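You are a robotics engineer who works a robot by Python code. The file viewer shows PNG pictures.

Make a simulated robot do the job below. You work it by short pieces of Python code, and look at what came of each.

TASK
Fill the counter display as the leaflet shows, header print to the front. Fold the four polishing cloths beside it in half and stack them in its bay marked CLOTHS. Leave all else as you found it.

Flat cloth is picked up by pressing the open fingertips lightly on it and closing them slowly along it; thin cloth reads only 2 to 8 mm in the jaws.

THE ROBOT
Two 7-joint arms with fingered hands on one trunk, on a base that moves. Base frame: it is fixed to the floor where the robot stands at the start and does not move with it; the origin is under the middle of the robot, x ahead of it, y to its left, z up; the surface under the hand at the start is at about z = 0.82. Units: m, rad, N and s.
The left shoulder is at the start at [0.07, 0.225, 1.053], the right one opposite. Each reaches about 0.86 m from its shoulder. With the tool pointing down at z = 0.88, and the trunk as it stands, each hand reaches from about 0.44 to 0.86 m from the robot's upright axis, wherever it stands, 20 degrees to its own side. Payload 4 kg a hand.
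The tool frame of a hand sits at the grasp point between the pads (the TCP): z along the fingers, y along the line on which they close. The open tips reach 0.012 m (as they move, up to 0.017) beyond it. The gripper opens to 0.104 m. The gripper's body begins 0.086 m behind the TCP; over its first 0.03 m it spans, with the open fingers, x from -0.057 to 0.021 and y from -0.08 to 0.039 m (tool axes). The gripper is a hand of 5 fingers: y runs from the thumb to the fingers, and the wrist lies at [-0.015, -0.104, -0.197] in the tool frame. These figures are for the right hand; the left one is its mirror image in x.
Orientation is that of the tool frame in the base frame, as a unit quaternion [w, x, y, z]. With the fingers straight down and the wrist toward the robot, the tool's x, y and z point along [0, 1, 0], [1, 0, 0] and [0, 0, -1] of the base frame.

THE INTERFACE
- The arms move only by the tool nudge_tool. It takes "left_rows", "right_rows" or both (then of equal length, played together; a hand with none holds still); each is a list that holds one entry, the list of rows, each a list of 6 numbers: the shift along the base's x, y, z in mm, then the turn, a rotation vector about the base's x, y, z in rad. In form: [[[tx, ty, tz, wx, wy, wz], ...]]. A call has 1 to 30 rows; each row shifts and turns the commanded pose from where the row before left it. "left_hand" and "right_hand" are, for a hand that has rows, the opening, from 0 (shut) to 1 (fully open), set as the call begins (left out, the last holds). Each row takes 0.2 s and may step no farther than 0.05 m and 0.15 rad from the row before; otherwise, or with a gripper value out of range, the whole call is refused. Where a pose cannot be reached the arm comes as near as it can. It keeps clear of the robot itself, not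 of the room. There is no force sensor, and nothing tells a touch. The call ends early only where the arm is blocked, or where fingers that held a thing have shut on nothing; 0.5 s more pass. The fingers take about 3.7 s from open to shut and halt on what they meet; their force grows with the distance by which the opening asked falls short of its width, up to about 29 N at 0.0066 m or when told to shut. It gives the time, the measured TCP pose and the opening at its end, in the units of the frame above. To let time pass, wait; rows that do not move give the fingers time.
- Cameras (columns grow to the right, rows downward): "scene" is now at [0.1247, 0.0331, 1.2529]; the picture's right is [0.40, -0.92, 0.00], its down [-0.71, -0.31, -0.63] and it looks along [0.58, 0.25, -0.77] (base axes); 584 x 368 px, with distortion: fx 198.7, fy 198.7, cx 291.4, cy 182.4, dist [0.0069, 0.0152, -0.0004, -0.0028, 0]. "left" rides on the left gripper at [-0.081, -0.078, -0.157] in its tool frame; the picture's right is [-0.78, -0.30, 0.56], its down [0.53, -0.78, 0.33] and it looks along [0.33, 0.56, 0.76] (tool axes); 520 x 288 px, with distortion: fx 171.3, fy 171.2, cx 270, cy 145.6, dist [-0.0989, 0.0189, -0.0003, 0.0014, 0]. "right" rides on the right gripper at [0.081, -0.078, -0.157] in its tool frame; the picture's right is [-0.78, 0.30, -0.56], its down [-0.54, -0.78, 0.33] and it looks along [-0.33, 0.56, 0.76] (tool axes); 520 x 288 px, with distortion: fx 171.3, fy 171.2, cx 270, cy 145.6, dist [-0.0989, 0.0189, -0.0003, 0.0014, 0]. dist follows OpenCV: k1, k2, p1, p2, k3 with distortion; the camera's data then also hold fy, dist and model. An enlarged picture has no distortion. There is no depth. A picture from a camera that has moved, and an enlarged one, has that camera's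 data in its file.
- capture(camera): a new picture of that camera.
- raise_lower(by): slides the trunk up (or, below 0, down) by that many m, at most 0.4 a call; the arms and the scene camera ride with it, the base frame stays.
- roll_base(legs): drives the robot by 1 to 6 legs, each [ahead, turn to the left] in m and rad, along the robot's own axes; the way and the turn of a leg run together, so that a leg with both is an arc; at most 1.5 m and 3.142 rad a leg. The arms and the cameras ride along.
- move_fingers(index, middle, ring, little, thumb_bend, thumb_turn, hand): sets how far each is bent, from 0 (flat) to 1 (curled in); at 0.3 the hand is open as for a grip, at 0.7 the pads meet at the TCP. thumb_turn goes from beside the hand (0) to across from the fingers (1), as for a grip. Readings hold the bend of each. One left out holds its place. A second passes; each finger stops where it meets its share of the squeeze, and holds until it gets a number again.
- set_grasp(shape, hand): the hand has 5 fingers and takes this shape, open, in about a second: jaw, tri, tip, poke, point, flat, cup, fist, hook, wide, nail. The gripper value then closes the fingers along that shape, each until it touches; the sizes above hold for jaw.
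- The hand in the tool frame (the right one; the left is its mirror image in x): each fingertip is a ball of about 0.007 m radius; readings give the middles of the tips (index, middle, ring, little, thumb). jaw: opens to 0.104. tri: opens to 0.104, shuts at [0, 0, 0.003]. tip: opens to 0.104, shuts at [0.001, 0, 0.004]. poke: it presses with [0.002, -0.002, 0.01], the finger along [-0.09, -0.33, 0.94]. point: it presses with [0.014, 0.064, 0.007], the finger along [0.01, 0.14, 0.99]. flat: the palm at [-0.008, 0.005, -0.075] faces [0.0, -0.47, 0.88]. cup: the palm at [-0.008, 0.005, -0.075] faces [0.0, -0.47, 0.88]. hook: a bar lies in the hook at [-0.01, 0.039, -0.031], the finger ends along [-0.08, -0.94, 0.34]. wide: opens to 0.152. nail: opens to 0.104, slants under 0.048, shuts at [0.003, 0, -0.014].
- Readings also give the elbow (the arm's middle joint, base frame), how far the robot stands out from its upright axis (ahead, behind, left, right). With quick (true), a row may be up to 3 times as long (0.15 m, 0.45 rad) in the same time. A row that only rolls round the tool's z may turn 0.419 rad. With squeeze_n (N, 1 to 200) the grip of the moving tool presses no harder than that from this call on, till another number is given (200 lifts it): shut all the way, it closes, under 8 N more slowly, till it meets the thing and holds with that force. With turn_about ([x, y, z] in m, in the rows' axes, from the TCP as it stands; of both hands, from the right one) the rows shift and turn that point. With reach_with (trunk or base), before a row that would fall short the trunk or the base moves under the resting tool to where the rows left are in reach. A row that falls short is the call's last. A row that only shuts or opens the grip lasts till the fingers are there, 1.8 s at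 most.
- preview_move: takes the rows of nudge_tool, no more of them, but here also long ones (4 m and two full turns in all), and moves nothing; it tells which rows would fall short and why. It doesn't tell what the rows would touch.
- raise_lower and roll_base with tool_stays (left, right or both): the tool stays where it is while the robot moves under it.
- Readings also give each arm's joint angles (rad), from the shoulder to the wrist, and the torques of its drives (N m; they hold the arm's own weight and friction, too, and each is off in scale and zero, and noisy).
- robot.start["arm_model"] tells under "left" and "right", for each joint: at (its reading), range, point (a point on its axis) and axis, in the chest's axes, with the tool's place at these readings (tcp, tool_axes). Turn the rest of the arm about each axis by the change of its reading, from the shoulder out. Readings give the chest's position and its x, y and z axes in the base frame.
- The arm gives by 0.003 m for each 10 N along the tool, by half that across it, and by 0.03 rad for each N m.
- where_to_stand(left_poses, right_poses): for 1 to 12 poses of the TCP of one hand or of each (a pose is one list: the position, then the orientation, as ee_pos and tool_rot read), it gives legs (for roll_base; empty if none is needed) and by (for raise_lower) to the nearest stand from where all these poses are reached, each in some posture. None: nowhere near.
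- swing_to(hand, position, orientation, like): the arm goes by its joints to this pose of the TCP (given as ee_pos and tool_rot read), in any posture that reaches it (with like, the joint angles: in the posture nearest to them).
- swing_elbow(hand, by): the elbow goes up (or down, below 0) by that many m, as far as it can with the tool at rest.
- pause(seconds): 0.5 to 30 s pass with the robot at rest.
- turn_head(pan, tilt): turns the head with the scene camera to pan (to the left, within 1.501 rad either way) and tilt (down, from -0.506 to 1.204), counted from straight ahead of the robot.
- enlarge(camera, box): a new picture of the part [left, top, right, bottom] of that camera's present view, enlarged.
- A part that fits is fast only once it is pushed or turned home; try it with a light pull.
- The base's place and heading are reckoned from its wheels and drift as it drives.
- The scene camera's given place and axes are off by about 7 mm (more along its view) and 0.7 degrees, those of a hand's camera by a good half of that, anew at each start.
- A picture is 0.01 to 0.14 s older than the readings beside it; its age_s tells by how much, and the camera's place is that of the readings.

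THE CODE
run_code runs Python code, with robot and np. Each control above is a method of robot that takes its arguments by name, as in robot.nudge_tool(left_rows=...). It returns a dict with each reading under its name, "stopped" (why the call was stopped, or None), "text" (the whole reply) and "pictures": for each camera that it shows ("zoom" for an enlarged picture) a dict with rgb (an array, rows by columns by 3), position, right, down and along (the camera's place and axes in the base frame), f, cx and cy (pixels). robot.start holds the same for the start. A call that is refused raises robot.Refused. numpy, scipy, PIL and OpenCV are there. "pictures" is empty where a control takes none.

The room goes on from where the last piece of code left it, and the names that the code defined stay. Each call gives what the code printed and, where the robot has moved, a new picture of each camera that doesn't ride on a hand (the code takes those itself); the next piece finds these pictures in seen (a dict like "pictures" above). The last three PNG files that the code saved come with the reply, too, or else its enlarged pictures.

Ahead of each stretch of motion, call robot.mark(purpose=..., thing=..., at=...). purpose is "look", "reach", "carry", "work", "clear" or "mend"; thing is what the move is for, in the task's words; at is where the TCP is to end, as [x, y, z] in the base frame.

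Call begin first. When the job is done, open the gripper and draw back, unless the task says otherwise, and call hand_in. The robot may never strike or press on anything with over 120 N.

Request:
begin()

```text
The code runs in /workdir/runs/start0.
time_s: 0.0
left_ee_pos: [0.4866, 0.3617, 0.9771]
left_tool_rot: [0.0, 0.707, 0.707, 0.0]
left_grip_width: 0.1037
left_shape: jaw
left_bend: [0.3, 0.3, 0.3, 0.3, 0.3, 0.97]
left_fingertips: [[-0.0065, 0.0583, 0.0026], [0.0104, 0.0594, 0.0043], [0.0281, 0.0608, 0.0001], [0.0429, 0.0574, -0.019], [-0.0002, -0.0588, 0.0018]]
left_joint angles: [0.918, 1.189, -0.353, 2.047, 1.216, -1.686, 0.576]
left_joint torques: [6.81, 5.42, 6.07, 0.9, -0.44, 1.11, 0.08]
left_elbow: [0.184, 0.529, 0.99]
right_ee_pos: [0.6096, -0.0377, 1.0473]
right_tool_rot: [-0.001, 0.708, 0.706, -0.001]
right_grip_width: 0.1037
right_shape: jaw
right_bend: [0.3, 0.3, 0.3, 0.3, 0.3, 0.97]
right_fingertips: [[0.007, 0.0581, 0.0031], [-0.011, 0.0584, 0.0048], [-0.0281, 0.0586, 0.0001], [-0.0432, 0.0564, -0.0192], [0.0007, -0.0591, 0.0023]]
right_joint angles: [1.728, 0.304, -1.19, 1.45, 1.079, -1.716, 1.019]
right_joint torques: [15.54, 0.55, 5.92, 1.08, -0.8, 0.63, -0.24]
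right_elbow: [0.385, -0.306, 1.111]
trunk travel left (down, up): [-0.548, 0.392]
robot x, y, heading: [-0.0009, -0.0025, 0.001]
stands out: [0.68, 0.27, 0.61, 0.38]
chest position: [0.0002, 0.0003, 1.0532]
chest axes: [[1.0, 0.0, -0.0002], [0.0, 1.0, -0.0001], [0.0002, 0.0001, 1.0]]
head pan, tilt: [0.414, 0.887]
at 0 s; pictures: scene
```

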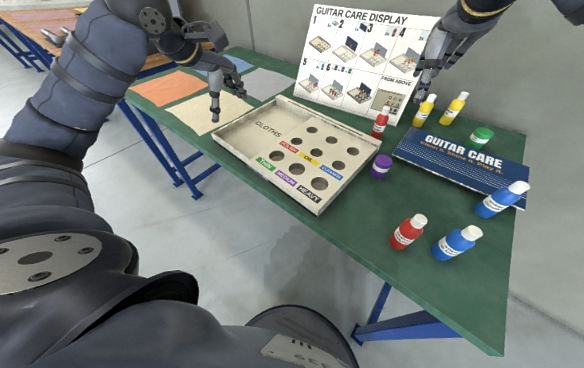

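```python
from PIL import Image
import cv2, os
def sv(p,name,scale=1):
    im=Image.fromarray(p['rgb'])
    if scale!=1: im=im.resize((int(im.width*scale),int(im.height*scale)),Image.LANCZOS)
    im.save(name)
print(robot.start.keys())
z=robot.enlarge(camera='scene',box=[285,0,445,130]); p=z['pictures']['zoom']; print({k:v for k,v in p.items() if k!='rgb'},p['rgb'].shape); sv(p,'a.png')
z=robot.enlarge(camera='scene',box=[200,85,400,225]); sv(z['pictures']['zoom'],'b.png')
z=robot.enlarge(camera='scene',box=[360,80,560,270]); sv(z['pictures']['zoom'],'c.png')
print(robot.start['arm_model'])
```

```text
dict_keys(['stopped', 'text', 'time_s', 'left_ee_pos', 'left_tool_rot', 'left_grip_width', 'left_shape', 'left_bend', 'left_fingertips', 'left_joint angles', 'left_joint torques', 'left_elbow', 'right_ee_pos', 'right_tool_rot', 'right_grip_width', 'right_shape', 'right_bend', 'right_fingertips', 'right_joint angles', 'right_joint torques', 'right_elbow', 'trunk travel left (down, up)', 'robot x, y, heading', 'stands out', 'chest position', 'chest axes', 'head pan, tilt', 'pictures', 'arm_model'])
{'position': array([0.1247, 0.0331, 1.2529]), 'right': array([ 4.026e-01, -9.154e-01,  1.000e-04]), 'down': array([-0.7093, -0.312 , -0.632 ]), 'along': array([ 0.5786,  0.2544, -0.7749]), 'f': 580.5, 'cx': 77.9, 'cy': 523.8, 'age_s': 0.091} (372, 584, 3)
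{'left': {'at': [0.91752, 1.18892, -0.35203, 2.04779, 1.21684, -1.68581, 0.57526], 'range': [[-1.15192, 2.96706], [-0.40143, 2.56563], [-2.56563, 2.56563], [0.03491, 2.51327], [-2.86234, 2.86234], [-2.00713, 2.00713], [-3.00197, 3.00197]], 'point': [[0.0698, 0.1548, 0.0001], [0.0698, 0.2248, 0.0001], [0.0991, 0.3167, -0.0223], [0.184, 0.5285, -0.0635], [0.256, 0.4902, -0.0036], [0.3818, 0.3764, 0.1215], [0.4149, 0.3763, 0.0776]], 'axis': [[0.0, -1.0, -0.0001], [0.6076, -0.0001, 0.7942], [-0.296, -0.928, 0.2263], [0.4823, -0.3497, -0.8032], [-0.5966, 0.5402, -0.5935], [-0.4345, -0.8392, -0.3271], [-0.6018, 0.0004, 0.7986]], 'slides': [False, False, False, False, False, False, False], 'tcp': [0.4862, 0.3613, -0.0758], 'tool_axes': [[0.0, 1.0, -0.0005], [1.0, 0.0, 0.0], [0.0, -0.0005, -1.0]]}, 'right': {'at': [1.72823, 0.30386, -1.18979, 1.44985, 1.07861, -1.71566, 1.02014], 'range': [[-1.15192, 2.96706], [-0.40143, 2.56563], [-2.56563, 2.56563], [0.03491, 2.51327], [-2.86234, 2.86234], [-2.00713, 2.00713], [-3.00197, 3.00197]], 'point': [[0.0698, -0.1552, 0.0001], [0.0698, -0.2252, 0.0], [0.1631, -0.2548, 0.0149], [0.3851, -0.3062, 0.0577], [0.4359, -0.2306, 0.1019], [0.505, -0.0529, 0.1917], [0.538, -0.0529, 0.1478]], 'axis': [[0.0, -1.0, -0.0001], [0.157, 0.0001, -0.9876], [0.9424, -0.2992, 0.1498], [-0.2556, -0.355, 0.8992], [0.328, 0.8431, 0.4261], [0.6807, -0.5237, 0.5122], [0.6007, -0.001, -0.7995]], 'slides': [False, False, False, False, False, False, False], 'tcp': [0.6092, -0.0381, -0.0056], 'tool_axes': [[0.001, 1.0, -0.0005], [1.0, -0.001, -0.0014], [-0.0014, -0.0005, -1.0]]}}
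at 0 s; pictures: a.png, b.png, c.png
```

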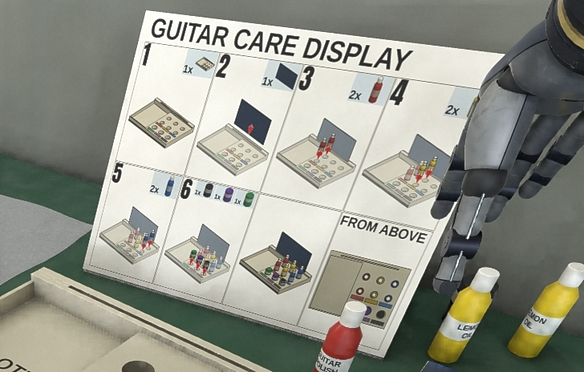

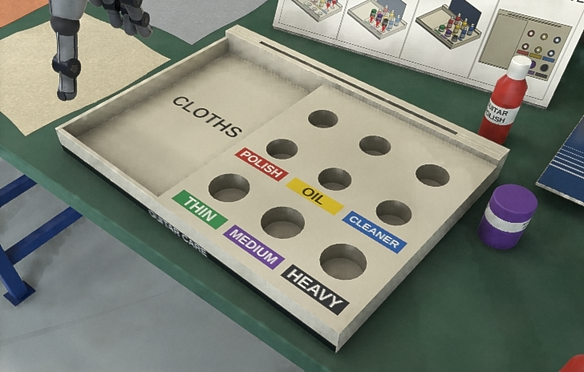

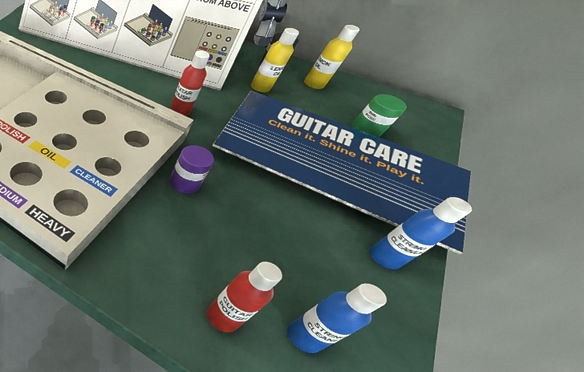

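```python
def zoom(box,name,cam='scene',scale=1.5):
    z=robot.enlarge(camera=cam,box=box); p=z['pictures']['zoom']; sv(p,name,scale); return p
zoom([315,15,385,60],'a.png',scale=2)
zoom([300,55,380,110],'b.png',scale=2)
zoom([365,65,415,120],'c.png',scale=2)
```

```text
at 0 s; pictures: a.png, b.png, c.png
```

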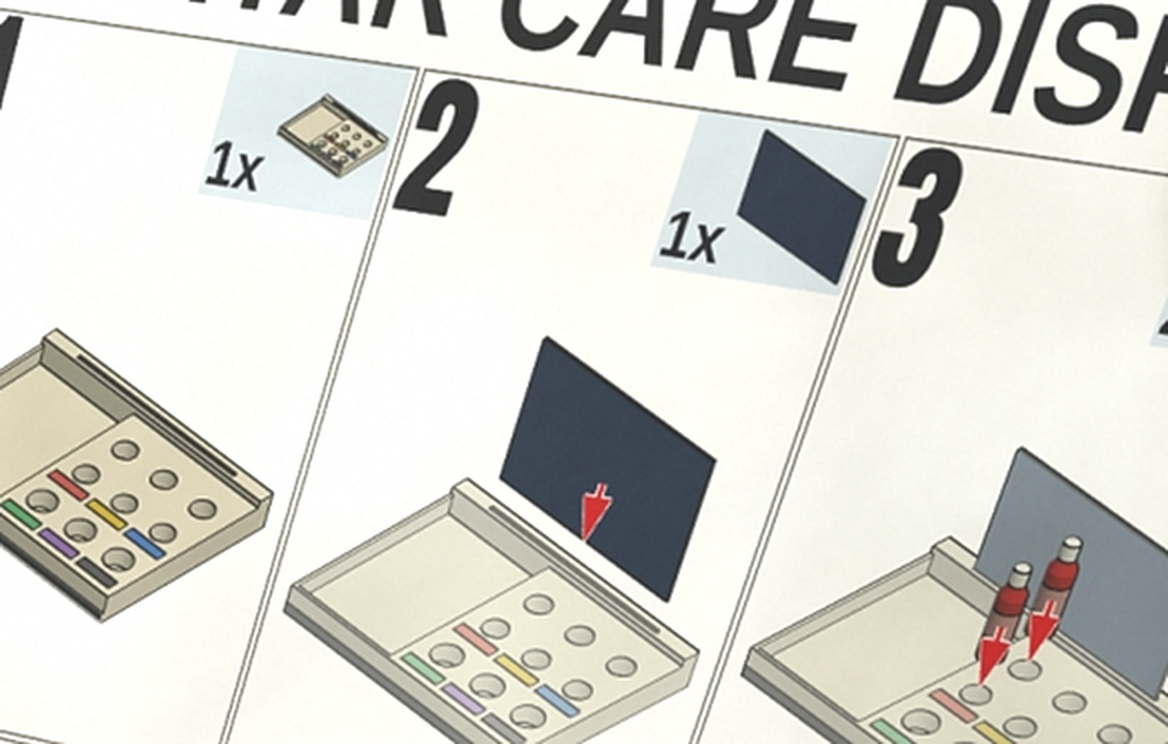

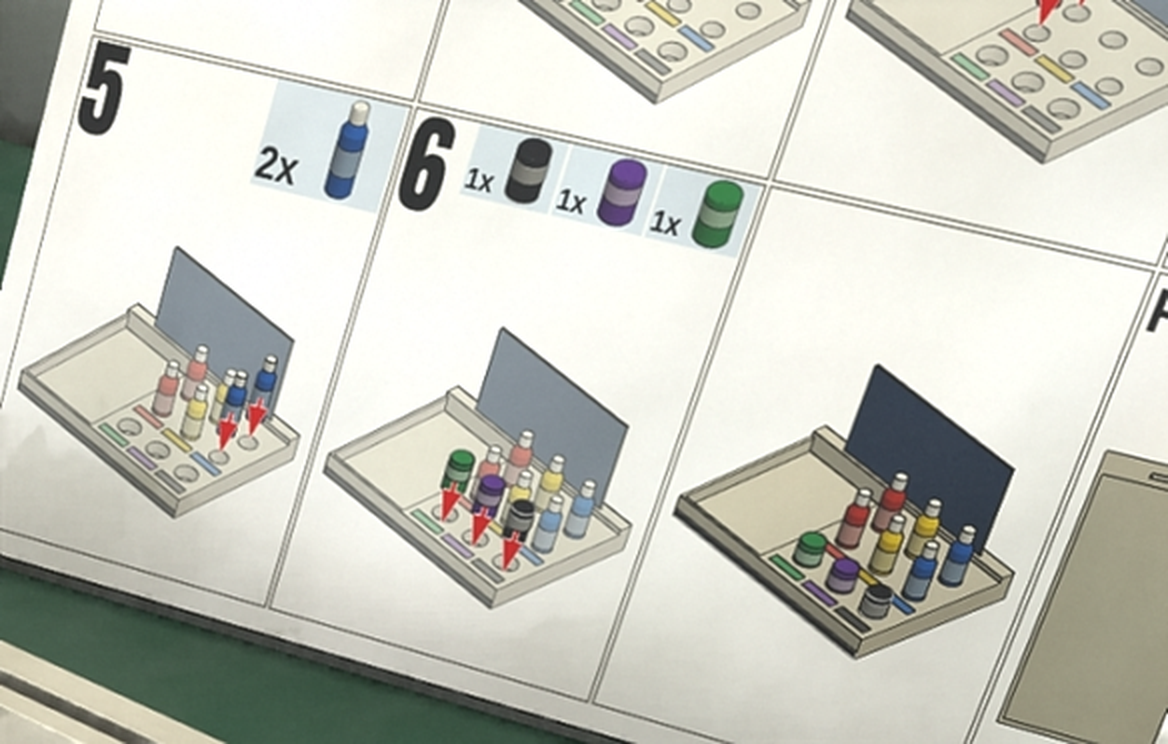

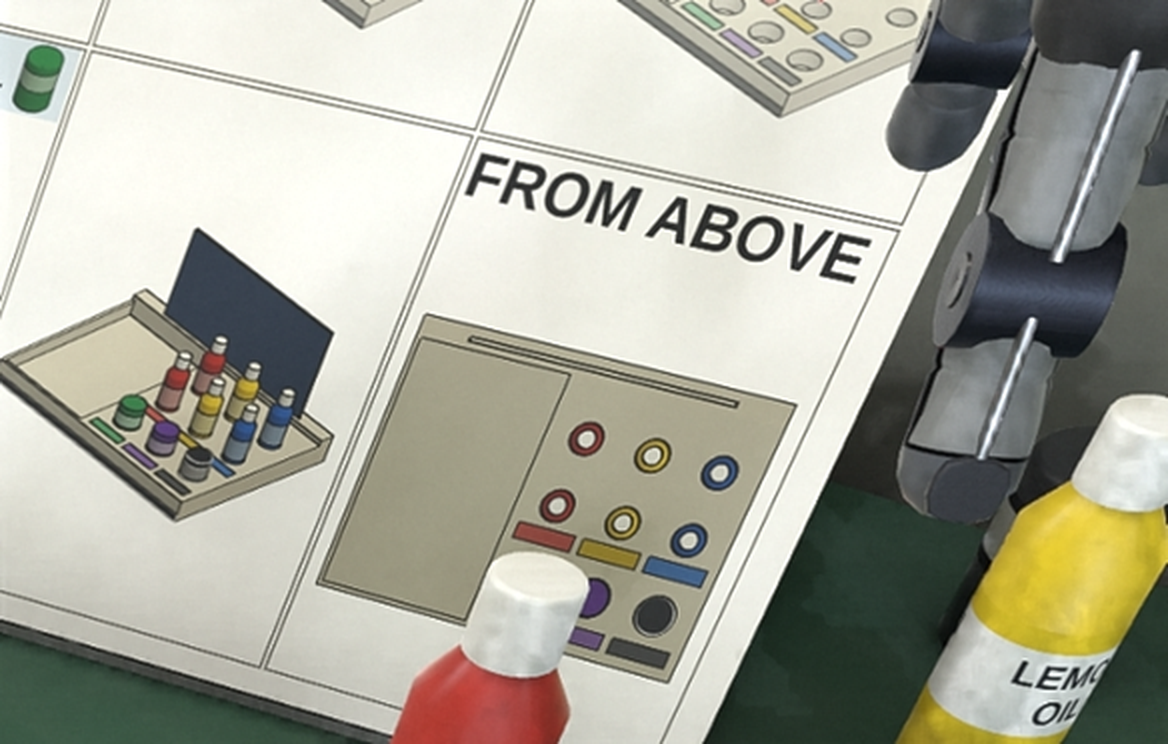

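```python
pl=robot.capture(camera='left')['pictures']['left']; sv(pl,'a.png',2)
pr=robot.capture(camera='right')['pictures']['right']; sv(pr,'b.png',2)
ps=robot.capture(camera='scene')['pictures']['scene']; sv(ps,'c.png',2)
for p in (pl,pr,ps): print({k:v for k,v in p.items() if k!='rgb'})
```

```text
{'position': array([0.4083, 0.2814, 1.1345]), 'right': array([-0.2956, -0.7763, -0.5567]), 'down': array([-0.7766,  0.5346, -0.3332]), 'along': array([ 0.5564,  0.3339, -0.761 ]), 'f': 171.3, 'cx': 270.0, 'cy': 145.6, 'fy': 171.2, 'dist': array([-0.0989,  0.0189, -0.0003,  0.0014,  0.    ]), 'model': 'radial', 'age_s': 0.079}
{'position': array([0.5321, 0.0431, 1.2038]), 'right': array([ 0.2958, -0.7763,  0.5567]), 'down': array([-0.7775, -0.5342, -0.3319]), 'along': array([ 0.555 , -0.3347, -0.7615]), 'f': 171.3, 'cx': 270.0, 'cy': 145.6, 'fy': 171.2, 'dist': array([-0.0989,  0.0189, -0.0003,  0.0014,  0.    ]), 'model': 'radial', 'age_s': 0.093}
{'position': array([0.1247, 0.0331, 1.2529]), 'right': array([ 4.026e-01, -9.154e-01,  1.000e-04]), 'down': array([-0.7093, -0.312 , -0.632 ]), 'along': array([ 0.5786,  0.2544, -0.7749]), 'f': 198.7, 'cx': 291.4, 'cy': 182.4, 'fy': 198.7, 'dist': array([ 0.0069,  0.0152, -0.0004, -0.0028,  0.    ]), 'model': 'radial', 'age_s': 0.091}
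at 0 s; pictures: a.png, b.png, c.png
```

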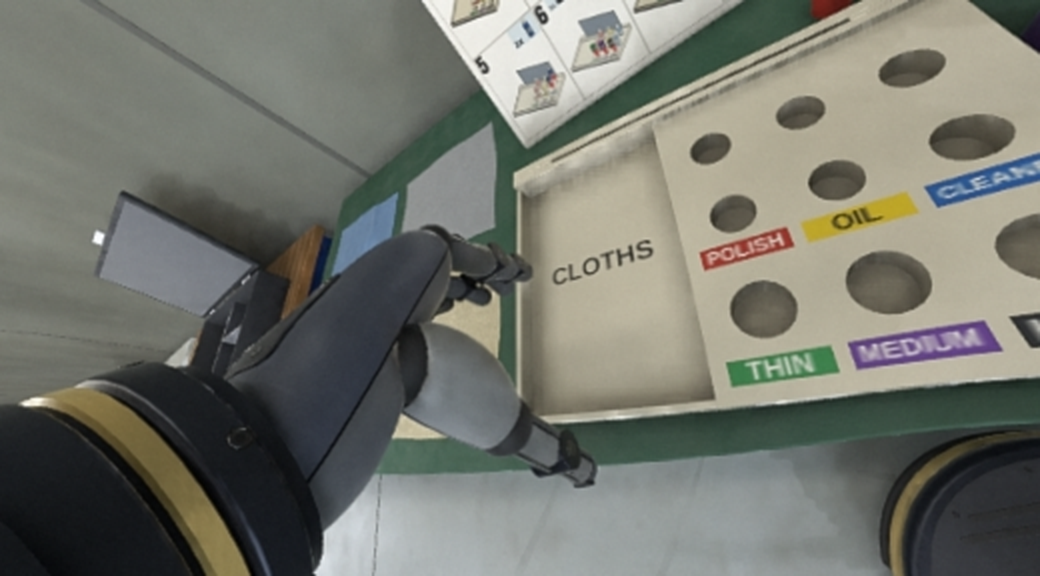

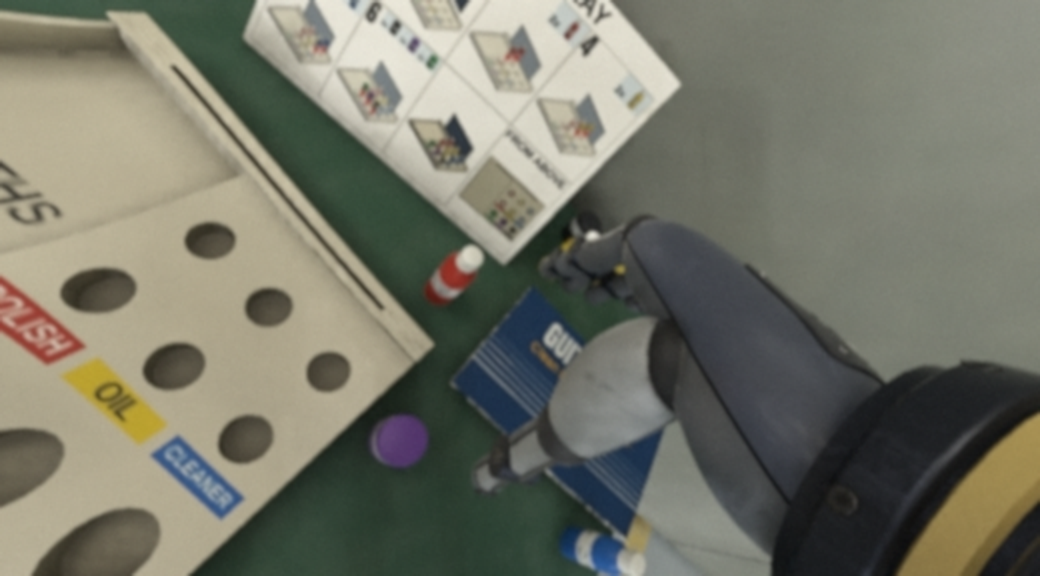

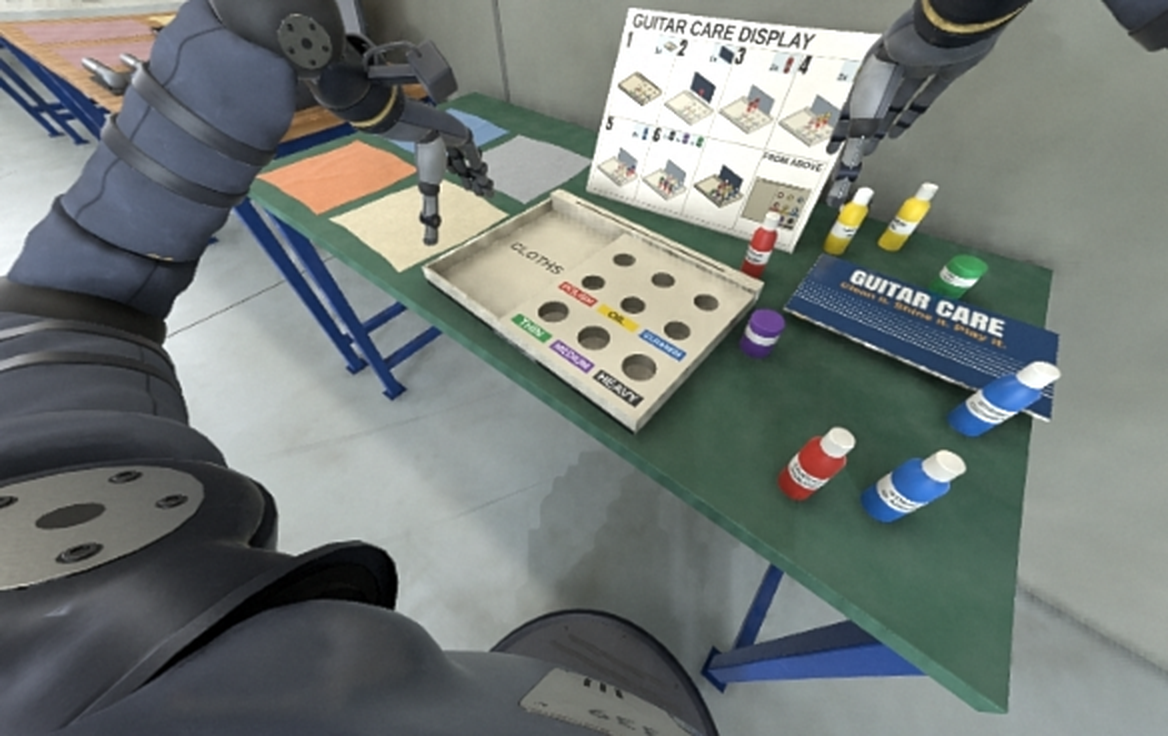

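```python
from scipy.spatial.transform import Rotation as Rot
np.set_printoptions(precision=4,suppress=True,linewidth=160)
def KD(p):
    K=np.array([[p['f'],0,p['cx']],[0,p.get('fy',p['f']),p['cy']],[0,0,1.]]); D=np.array(p.get('dist',np.zeros(5)),float); return K,D
def Rc(p): return np.array([p['right'],p['down'],p['along']],float).T
def ray(p,u,v):
    K,D=KD(p); 
    n=cv2.undistortPointsIter(np.array([[[u,v]]],float),K,D,None,None,(cv2.TERM_CRITERIA_COUNT|cv2.TERM_CRITERIA_EPS,100,1e-9))[0,0]
    d=Rc(p)@np.array([n[0],n[1],1]); return np.array(p['position'],float),d/np.linalg.norm(d)
def onz(p,u,v,z):
    o,d=ray(p,u,v); return o+d*(z-o[2])/d[2]
def proj(p,X):
    X=np.atleast_2d(np.array(X,float)); K,D=KD(p); c=(X-np.array(p['position']))@Rc(p)
    return cv2.projectPoints(c,np.zeros(3),np.zeros(3),K,D)[0][:,0]
def tri(obs):
    A=np.zeros((3,3));b=np.zeros(3);rs=[]
    for p,u,v in obs:
        o,d=ray(p,u,v);M=np.eye(3)-np.outer(d,d);A+=M;b+=M@o;rs.append((o,d))
    X=np.linalg.solve(A,b); return X,[round(float(np.linalg.norm(np.cross(X-o,d))),4) for o,d in rs]
S0=ps;L0=pl;R0=pr
zA=zoom([385,115,465,175],'a.png',scale=2)
zB=zoom([455,140,545,225],'b.png',scale=2)
zC=zoom([395,80,505,155],'c.png',scale=2)
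print(zA['rgb'].shape,zB['rgb'].shape,zC['rgb'].shape)
```

```text
(372, 584, 3) (372, 584, 3) (372, 584, 3)
at 0 s; pictures: a.png, b.png, c.png
```

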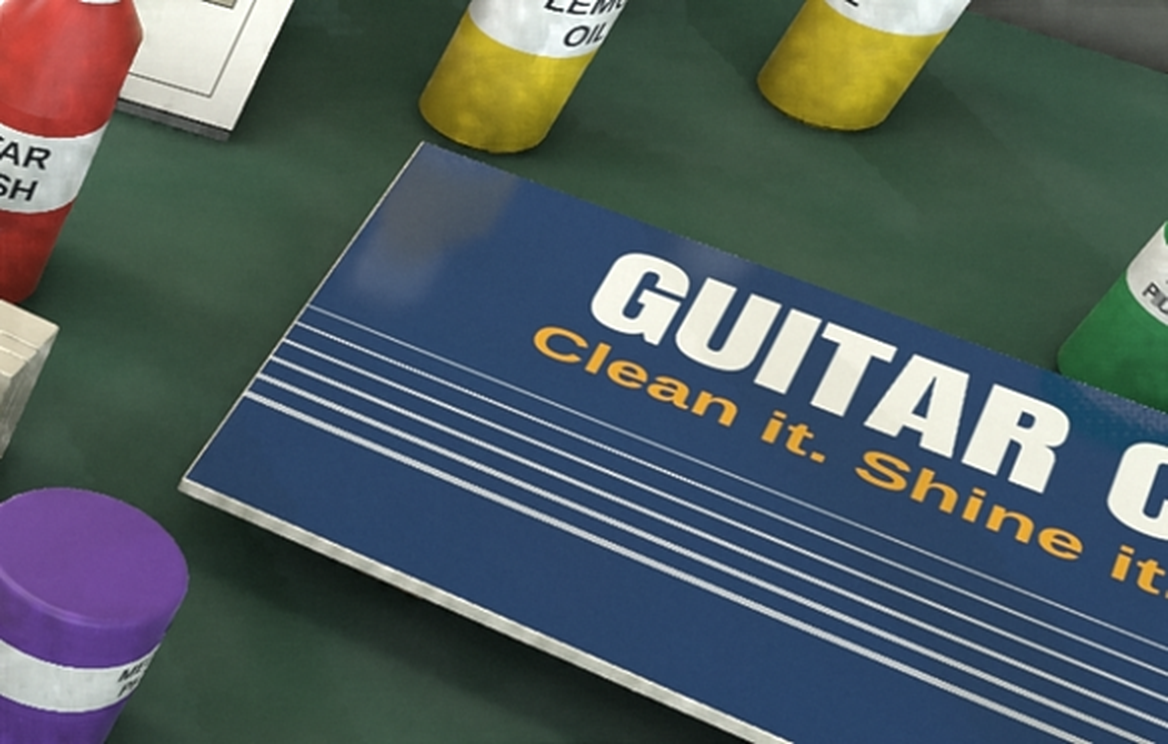

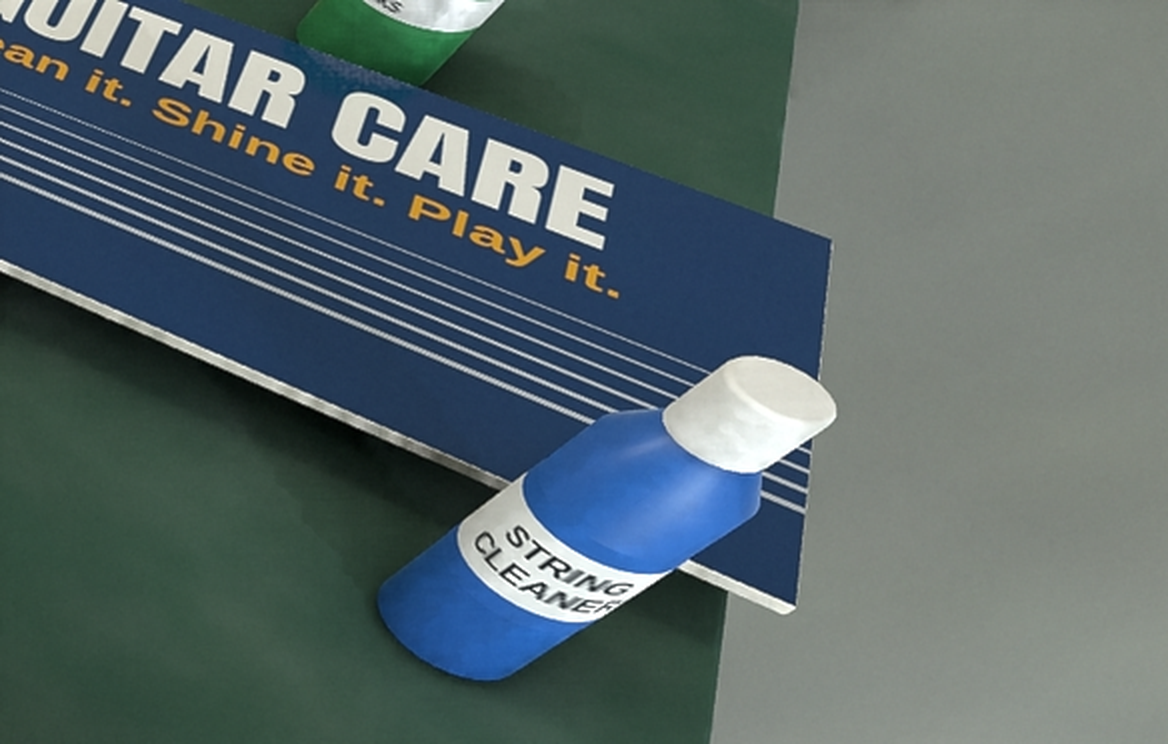

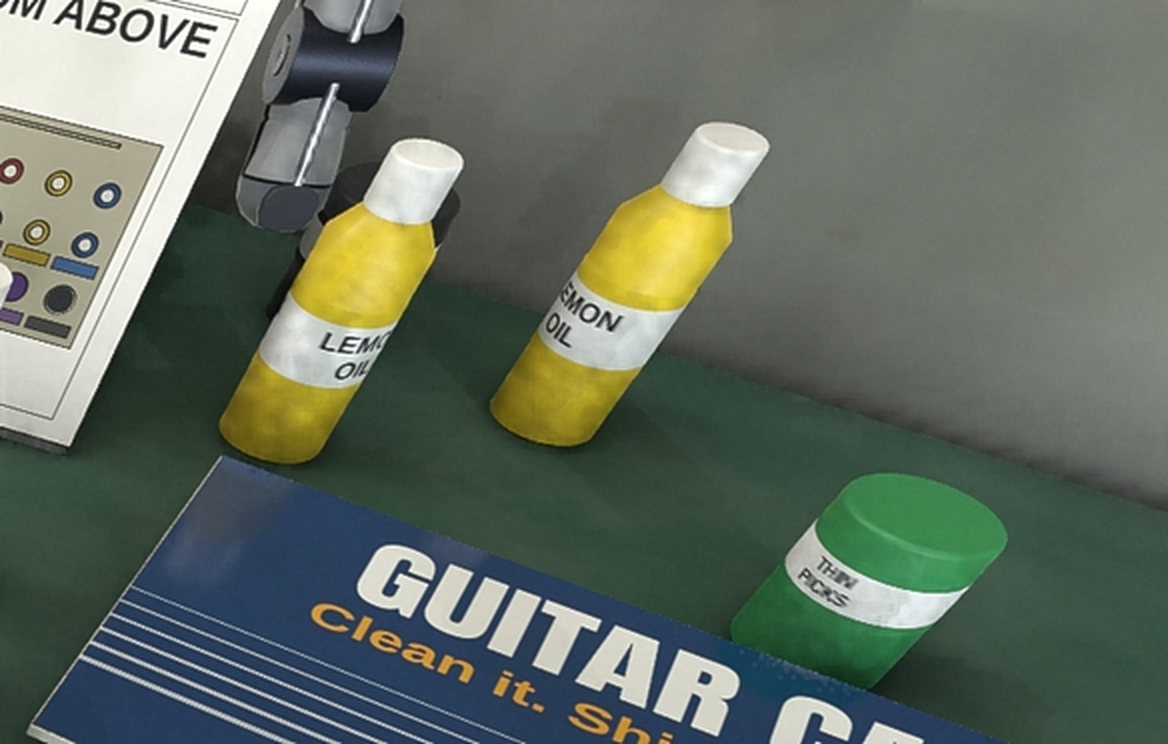

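```python
rA=zoom([170,100,330,230],'a.png',cam='right',scale=2)
rB=zoom([230,200,370,288],'b.png',cam='right',scale=2)
rC=zoom([0,0,260,200],'c.png',cam='right',scale=2)
for p in (rA,rB,rC): print(p['rgb'].shape,{k:v for k,v in p.items() if k!='rgb'})
```

```text
(289, 520, 3) {'position': array([0.5321, 0.0431, 1.2038]), 'right': array([ 0.2958, -0.7763,  0.5567]), 'down': array([-0.7775, -0.5342, -0.3319]), 'along': array([ 0.555 , -0.3347, -0.7615]), 'f': 360.3, 'cx': 306.5, 'cy': 100.0, 'age_s': 0.093}
(289, 520, 3) {'position': array([0.5321, 0.0431, 1.2038]), 'right': array([ 0.2958, -0.7763,  0.5567]), 'down': array([-0.7775, -0.5342, -0.3319]), 'along': array([ 0.555 , -0.3347, -0.7615]), 'f': 485.3, 'cx': 165.5, 'cy': -156.4, 'age_s': 0.093}
(289, 520, 3) {'position': array([0.5321, 0.0431, 1.2038]), 'right': array([ 0.2958, -0.7763,  0.5567]), 'down': array([-0.7775, -0.5342, -0.3319]), 'along': array([ 0.555 , -0.3347, -0.7615]), 'f': 217.6, 'cx': 395.5, 'cy': 209.7, 'age_s': 0.093}
at 0 s; pictures: a.png, b.png, c.png
```

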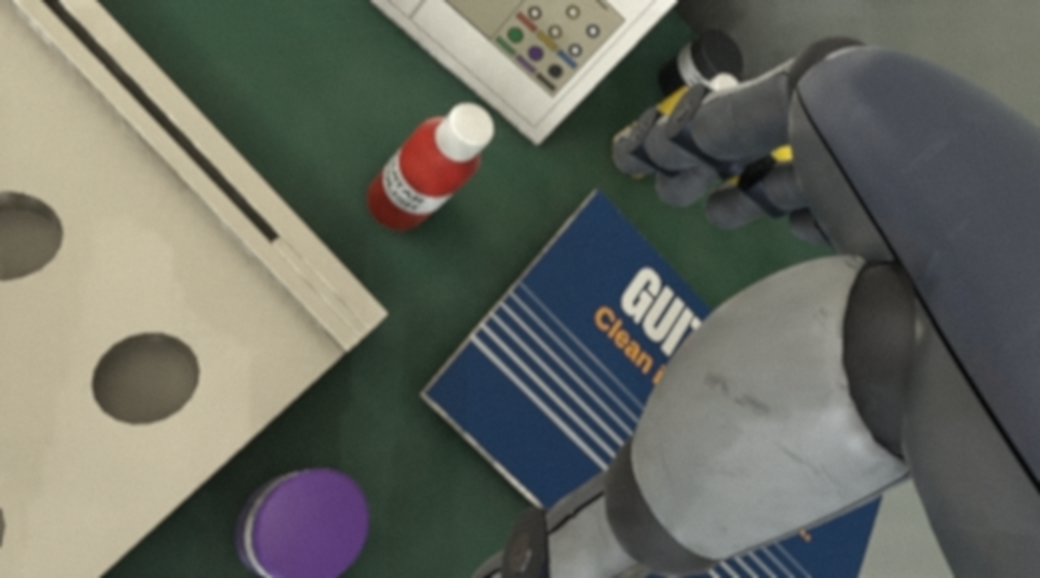

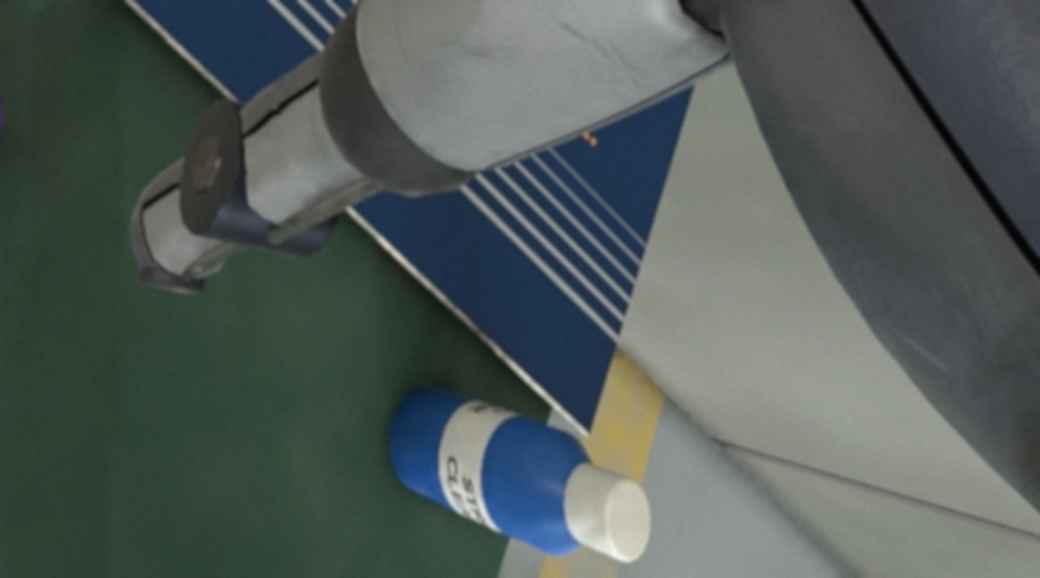

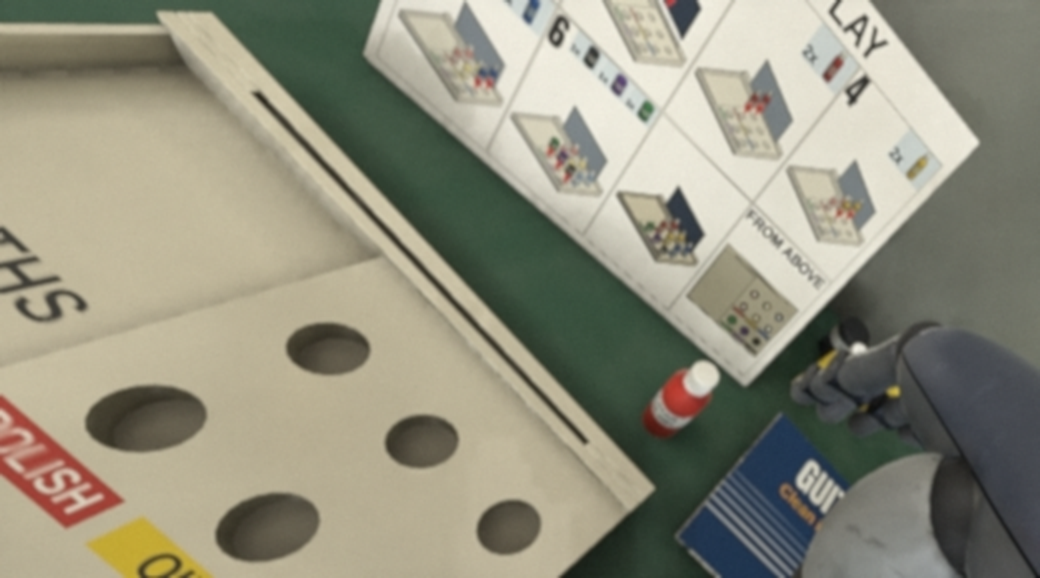

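```python
zD=zoom([265,88,390,170],'a.png',scale=2)
zE=zoom([245,130,370,222],'b.png',scale=2)
zF=zoom([205,90,320,170],'c.png',scale=2)
```

```text
at 0 s; pictures: a.png, b.png, c.png
```

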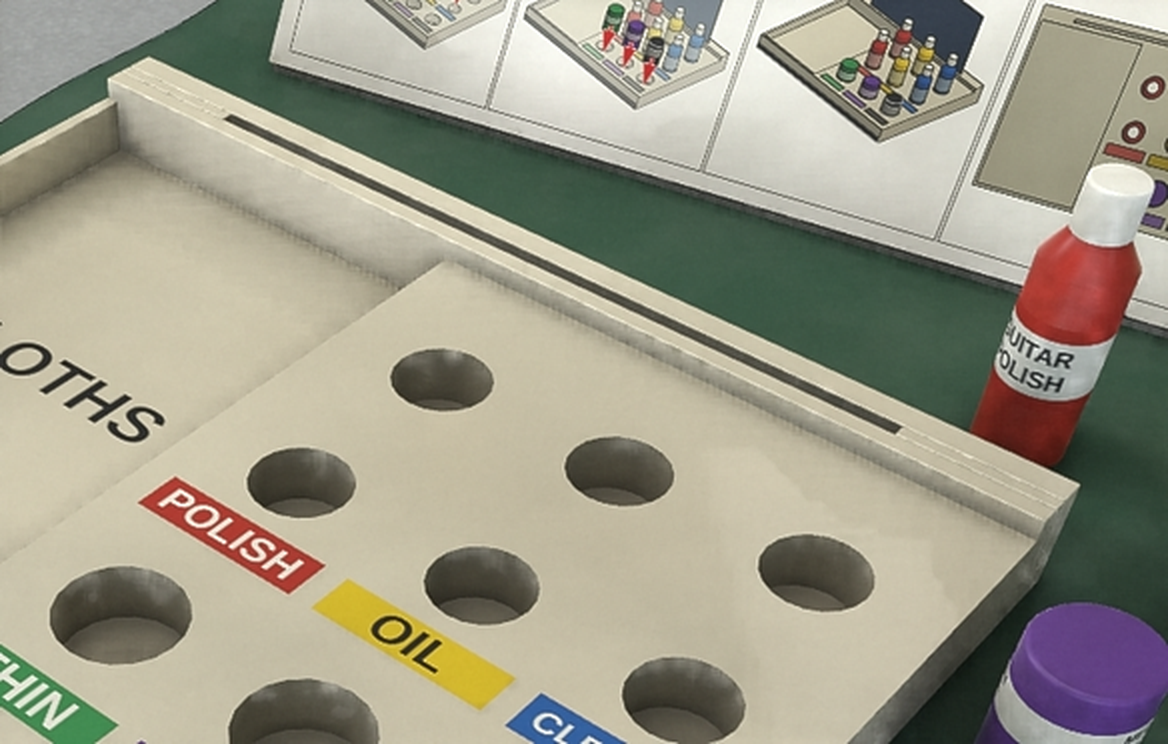

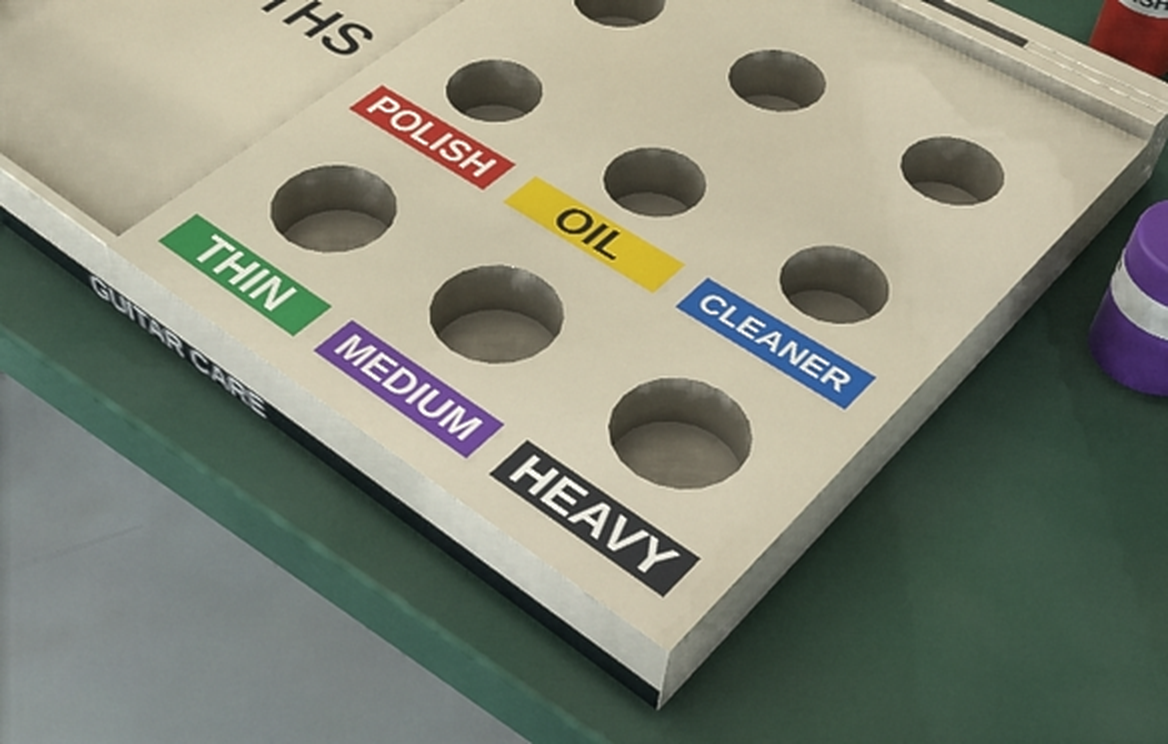

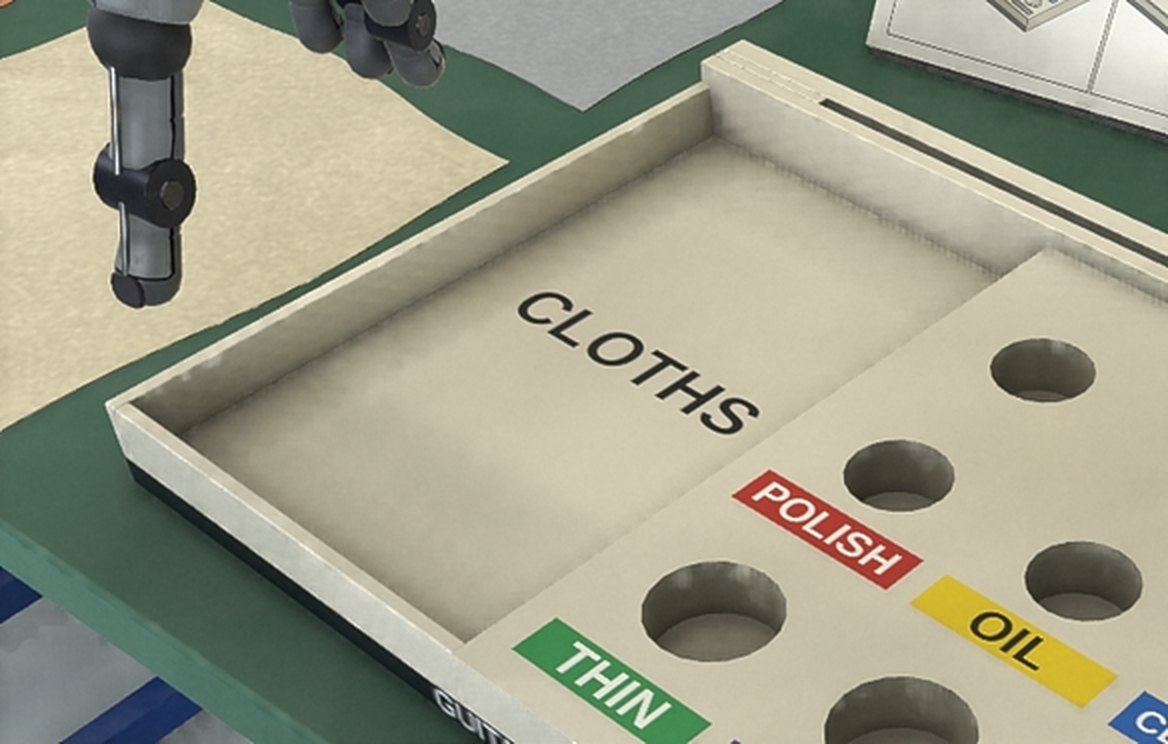

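```python
lA=zoom([245,0,520,170],'a.png',cam='left',scale=2)
lB=zoom([235,100,520,240],'b.png',cam='left',scale=2)
zG=zoom([120,40,305,145],'c.png',scale=2)
```

```text
at 0 s; pictures: a.png, b.png, c.png
```

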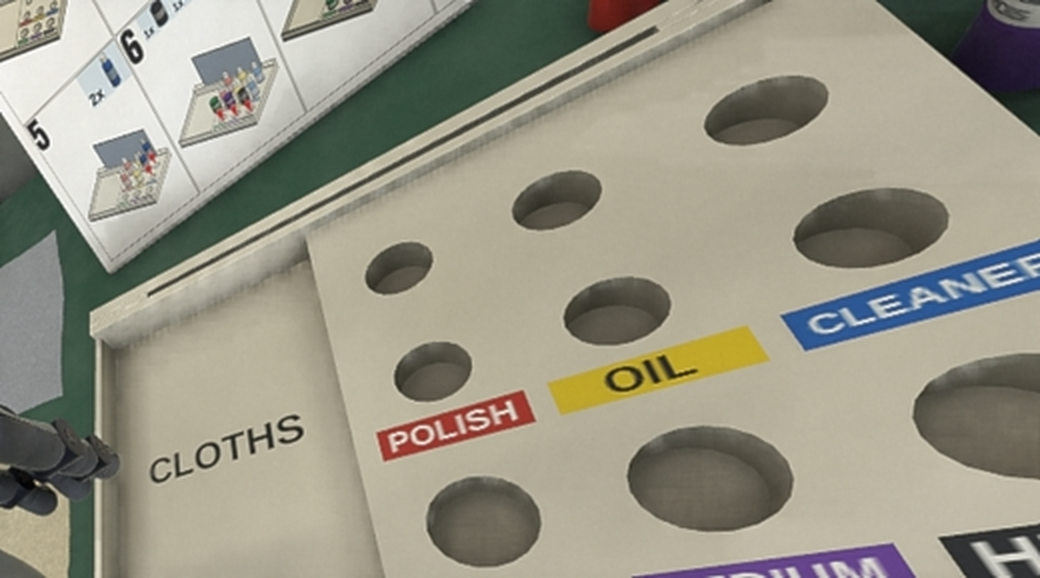

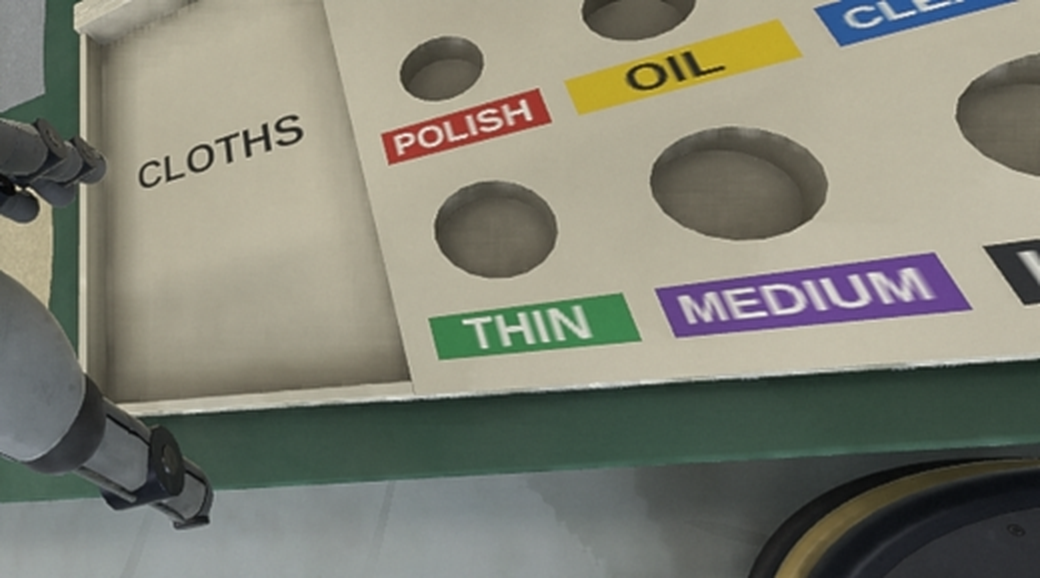

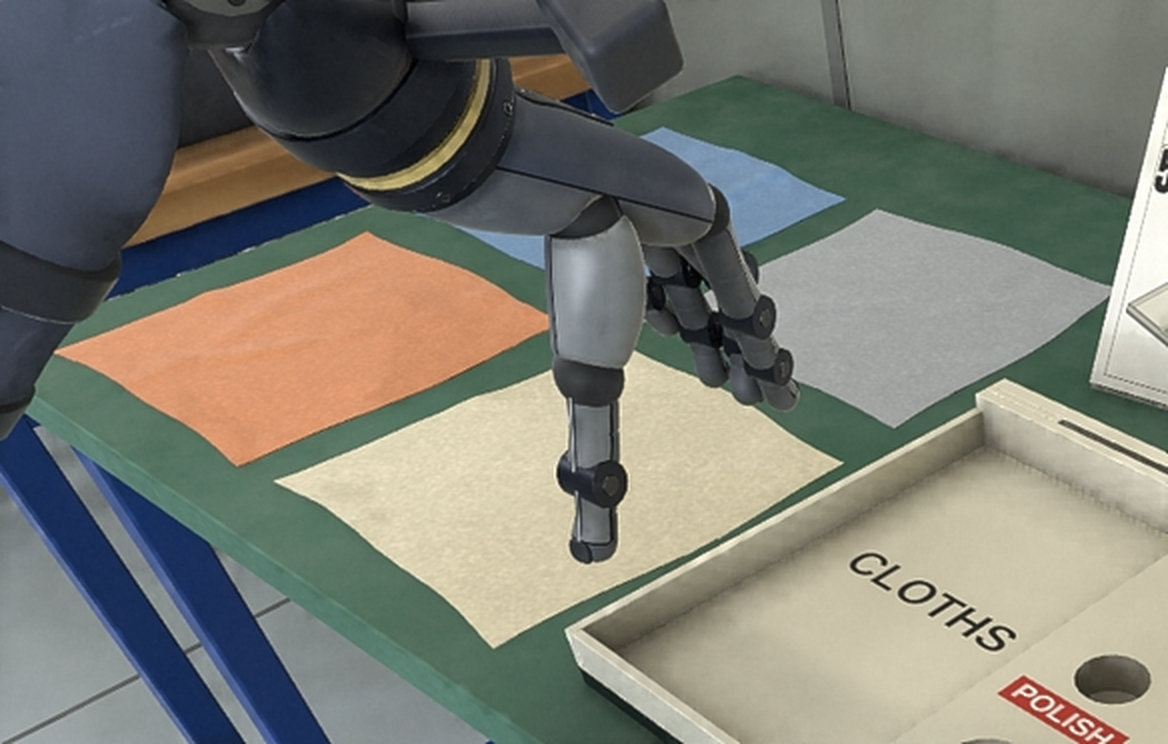

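```python
def h(p,u,v,s=2): return (p,(u+.5)/s-.5,(v+.5)/s-.5)
feat={
'pol_b':[h(zD,442,380),h(lA,398.5,268),h(rC,328,348)],
'oil_b':[h(zD,619.5,471),h(lA,556.5,200),h(rC,422,441)],
'cle_b':[h(zD,816,572.5),h(lA,766,110),h(rC,509,527)],
'pol_f':[h(zD,301.5,483),h(lA,433,371),h(rC,146,418)],
'oil_f':[h(zD,481.5,585.5),h(lA,617,311),h(rC,267.5,527)],
'cle_f':[h(zD,684,700),h(lA,870.5,228)],
'thin':[h(zE,334,208.5),h(lB,495.5,229)],
'med':[h(zE,496.5,314),h(lB,739,183)],
'slotL':[h(zD,229,118),h(lA,149,293),h(rC,256,92)],
'slotR':[h(zD,897,430),h(lA,657,30),h(rC,587,442)],
'backR':[h(zD,1080,485),h(rA,388,314)],
'backLf':[h(zD,108,77),h(lA,90,312),h(rC,158,12)],
'hdrFL':[h(zA,183,481),h(rA,424,394)],
'hdrBL':[h(zA,423,143),h(rA,596,190)],
'hdrFR':[h(zB,796,607),h(rB,589,432)],
'leafBR':[h(zA,231,132),h(rA,538,145)],
'leafBL':[h(zD,270,62),h(lA,109,272),h(rC,364,53)],
'redcap':[h(zD,1119,180),h(rA,470,126)],
'bluecap':[h(zB,781,391),h(rB,628,519)],
'purple':[h(zD,1099,643),h(rA,313,525)],
'polishTL':[h(zD,175,478),h(lA,377,433)],
'polishTR':[h(zD,326,566),h(lA,525,391),h(rC,123,499)],
'polishBR':[h(zD,292,594),h(lA,536,421),h(rC,68,527)],
'thinBL':[h(zE,159,241),h(lB,438,360)],
'medBR':[h(zE,467,458),h(lB,972,309)],
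'deckBL':[h(zD,444,262),h(lA,307,237),h(rC,383,257)],
}
for k,o in feat.items(): print(k,*tri(o))
```

```text
pol_b [0.628  0.1899 0.8702] [0.0061, 0.004, 0.0025]
oil_b [0.6052 0.1203 0.8693] [0.007, 0.0044, 0.0032]
cle_b [0.582  0.0504 0.8684] [0.0077, 0.0045, 0.0038]
pol_f [0.5588 0.2134 0.8701] [0.0057, 0.0037, 0.0024]
oil_f [0.5358 0.1441 0.869 ] [0.0068, 0.0043, 0.0032]
cle_f [0.5174 0.0703 0.8622] [0.0054, 0.0054]
thin [0.4843 0.2402 0.8638] [0.0036, 0.0036]
med [0.4606 0.1692 0.8627] [0.0044, 0.0044]
slotL [0.7424 0.319  0.8803] [0.0035, 0.0031, 0.0007]
slotR [0.6526 0.0407 0.8754] [0.0077, 0.0047, 0.0036]
backR [ 0.6424 -0.0186  0.8846] [0.0048, 0.0048]
backLf [0.7438 0.3656 0.8922] [0.0045, 0.0048, 0.0015]
hdrFL [ 0.6237 -0.055   0.8654] [0.005, 0.005]
hdrBL [ 0.7771 -0.0968  0.8688] [0.0055, 0.0055]
hdrFR [ 0.5473 -0.3378  0.8636] [0.0058, 0.0058]
leafBR [ 0.7919 -0.0555  0.8519] [0.0045, 0.0045]
leafBL [0.8523 0.3482 0.8451] [0.0035, 0.0037, 0.0009]
redcap [0.7076 0.0005 0.9495] [0.0046, 0.0046]
bluecap [ 0.5263 -0.2723  0.9429] [0.0057, 0.0057]
purple [ 0.5541 -0.0299  0.8983] [0.0057, 0.0057]
polishTL [0.55   0.2524 0.8643] [0.0036, 0.0036]
polishTR [0.5253 0.1917 0.8695] [0.0064, 0.004, 0.003]
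polishBR [0.5098 0.1968 0.8688] [0.0064, 0.0042, 0.0029]
thinBL [0.4473 0.2887 0.8632] [0.003, 0.003]
medBR [0.4028 0.1551 0.8608] [0.0046, 0.0046]
deckBL [0.6965 0.2127 0.8694] [0.0052, 0.0041, 0.0017]
at 0 s; pictures: none, as the robot has not moved
```

```python
from scipy.optimize import least_squares
from PIL import ImageDraw
def q2R(q): return Rot.from_quat([q[1],q[2],q[3],q[0]]).as_matrix()
def R2q(R):
    q=Rot.from_matrix(R).as_quat(); return [float(q[3]),float(q[0]),float(q[1]),float(q[2])]
def tips(st,hand): return np.array(st[hand+'_ee_pos'])+np.array(st[hand+'_fingertips'])@q2R(st[hand+'_tool_rot']).T
CAL={'scene':np.zeros(6),'left':np.zeros(6),'right':np.zeros(6)}
for p in (zA,zB,zC,zD,zE,zF,zG,S0): p['cam']='scene'
for p in (lA,lB,L0): p['cam']='left'
for p in (rA,rB,rC,R0): p['cam']='right'
def pose(p,cal=None):
    c=(cal or CAL)[p['cam']]; R=Rc(p); U,_,Vt=np.linalg.svd(R); R=U@Vt
    return np.array(p['position'],float)+R@c[:3], R@Rot.from_rotvec(c[3:]).as_matrix()
def ray(p,u,v,cal=None):
    K,D=KD(p); o,R=pose(p,cal)
    n=cv2.undistortPointsIter(np.array([[[u,v]]],float),K,D,None,None,(cv2.TERM_CRITERIA_COUNT|cv2.TERM_CRITERIA_EPS,100,1e-9))[0,0]
    d=R@np.array([n[0],n[1],1]); return o,d/np.linalg.norm(d)
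def proj(p,X,cal=None):
    X=np.atleast_2d(np.array(X,float)); K,D=KD(p); o,R=pose(p,cal); c=(X-o)@R
    x=c[:,0]/c[:,2];y=c[:,1]/c[:,2];r2=x*x+y*y; k=1+D[0]*r2+D[1]*r2*r2+D[4]*r2**3
    xd=x*k+2*D[2]*x*y+D[3]*(r2+2*x*x); yd=y*k+D[2]*(r2+2*y*y)+2*D[3]*x*y
    return np.c_[K[0,0]*xd+K[0,2],K[1,1]*yd+K[1,2]]
def draw(p,name,pts=(),lines=(),s=2,balls=(),col=(255,0,255)):
    im=Image.fromarray(p['rgb']); im=im.resize((int(im.width*s),int(im.height*s)),Image.LANCZOS); d=ImageDraw.Draw(im)
    for X in pts:
        u,v=(proj(p,X)[0]+.5)*s-.5; d.line([u-5,v,u+5,v],fill=col); d.line([u,v-5,u,v+5],fill=col)
    for X,r in balls:
        u,v=(proj(p,X)[0]+.5)*s-.5; o,R=pose(p); rr=r*p['f']*s/((np.array(X)-o)@R[:,2]); d.ellipse([u-rr,v-rr,u+rr,v+rr],outline=col)
    for L in lines:
        uv=(proj(p,L)+.5)*s-.5; d.line([tuple(a) for a in uv],fill=col)
    im.save(name)
def zoom(box,name=None,cam='scene',scale=2):
    z=robot.enlarge(camera=cam,box=[int(round(b)) for b in box]); p=z['pictures']['zoom']; p['cam']=cam
    if name: sv(p,name,scale)
    return p
def cap(cam,name=None,scale=2):
    r=robot.capture(camera=cam); p=r['pictures'][cam]; p['cam']=cam
    if name: sv(p,name,scale)
    return p
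st0=robot.start
zH=zoom([195,65,265,130]); draw(zH,'a.png',balls=[(t,.007) for t in tips(st0,'left')])
zI=zoom([400,45,470,110]); draw(zI,'b.png',balls=[(t,.007) for t in tips(st0,'right')])
lC=zoom([200,110,330,250],cam='left'); draw(lC,'c.png',balls=[(t,.007) for t in tips(st0,'left')])
```

```text
at 0 s; pictures: a.png, b.png, c.png
```

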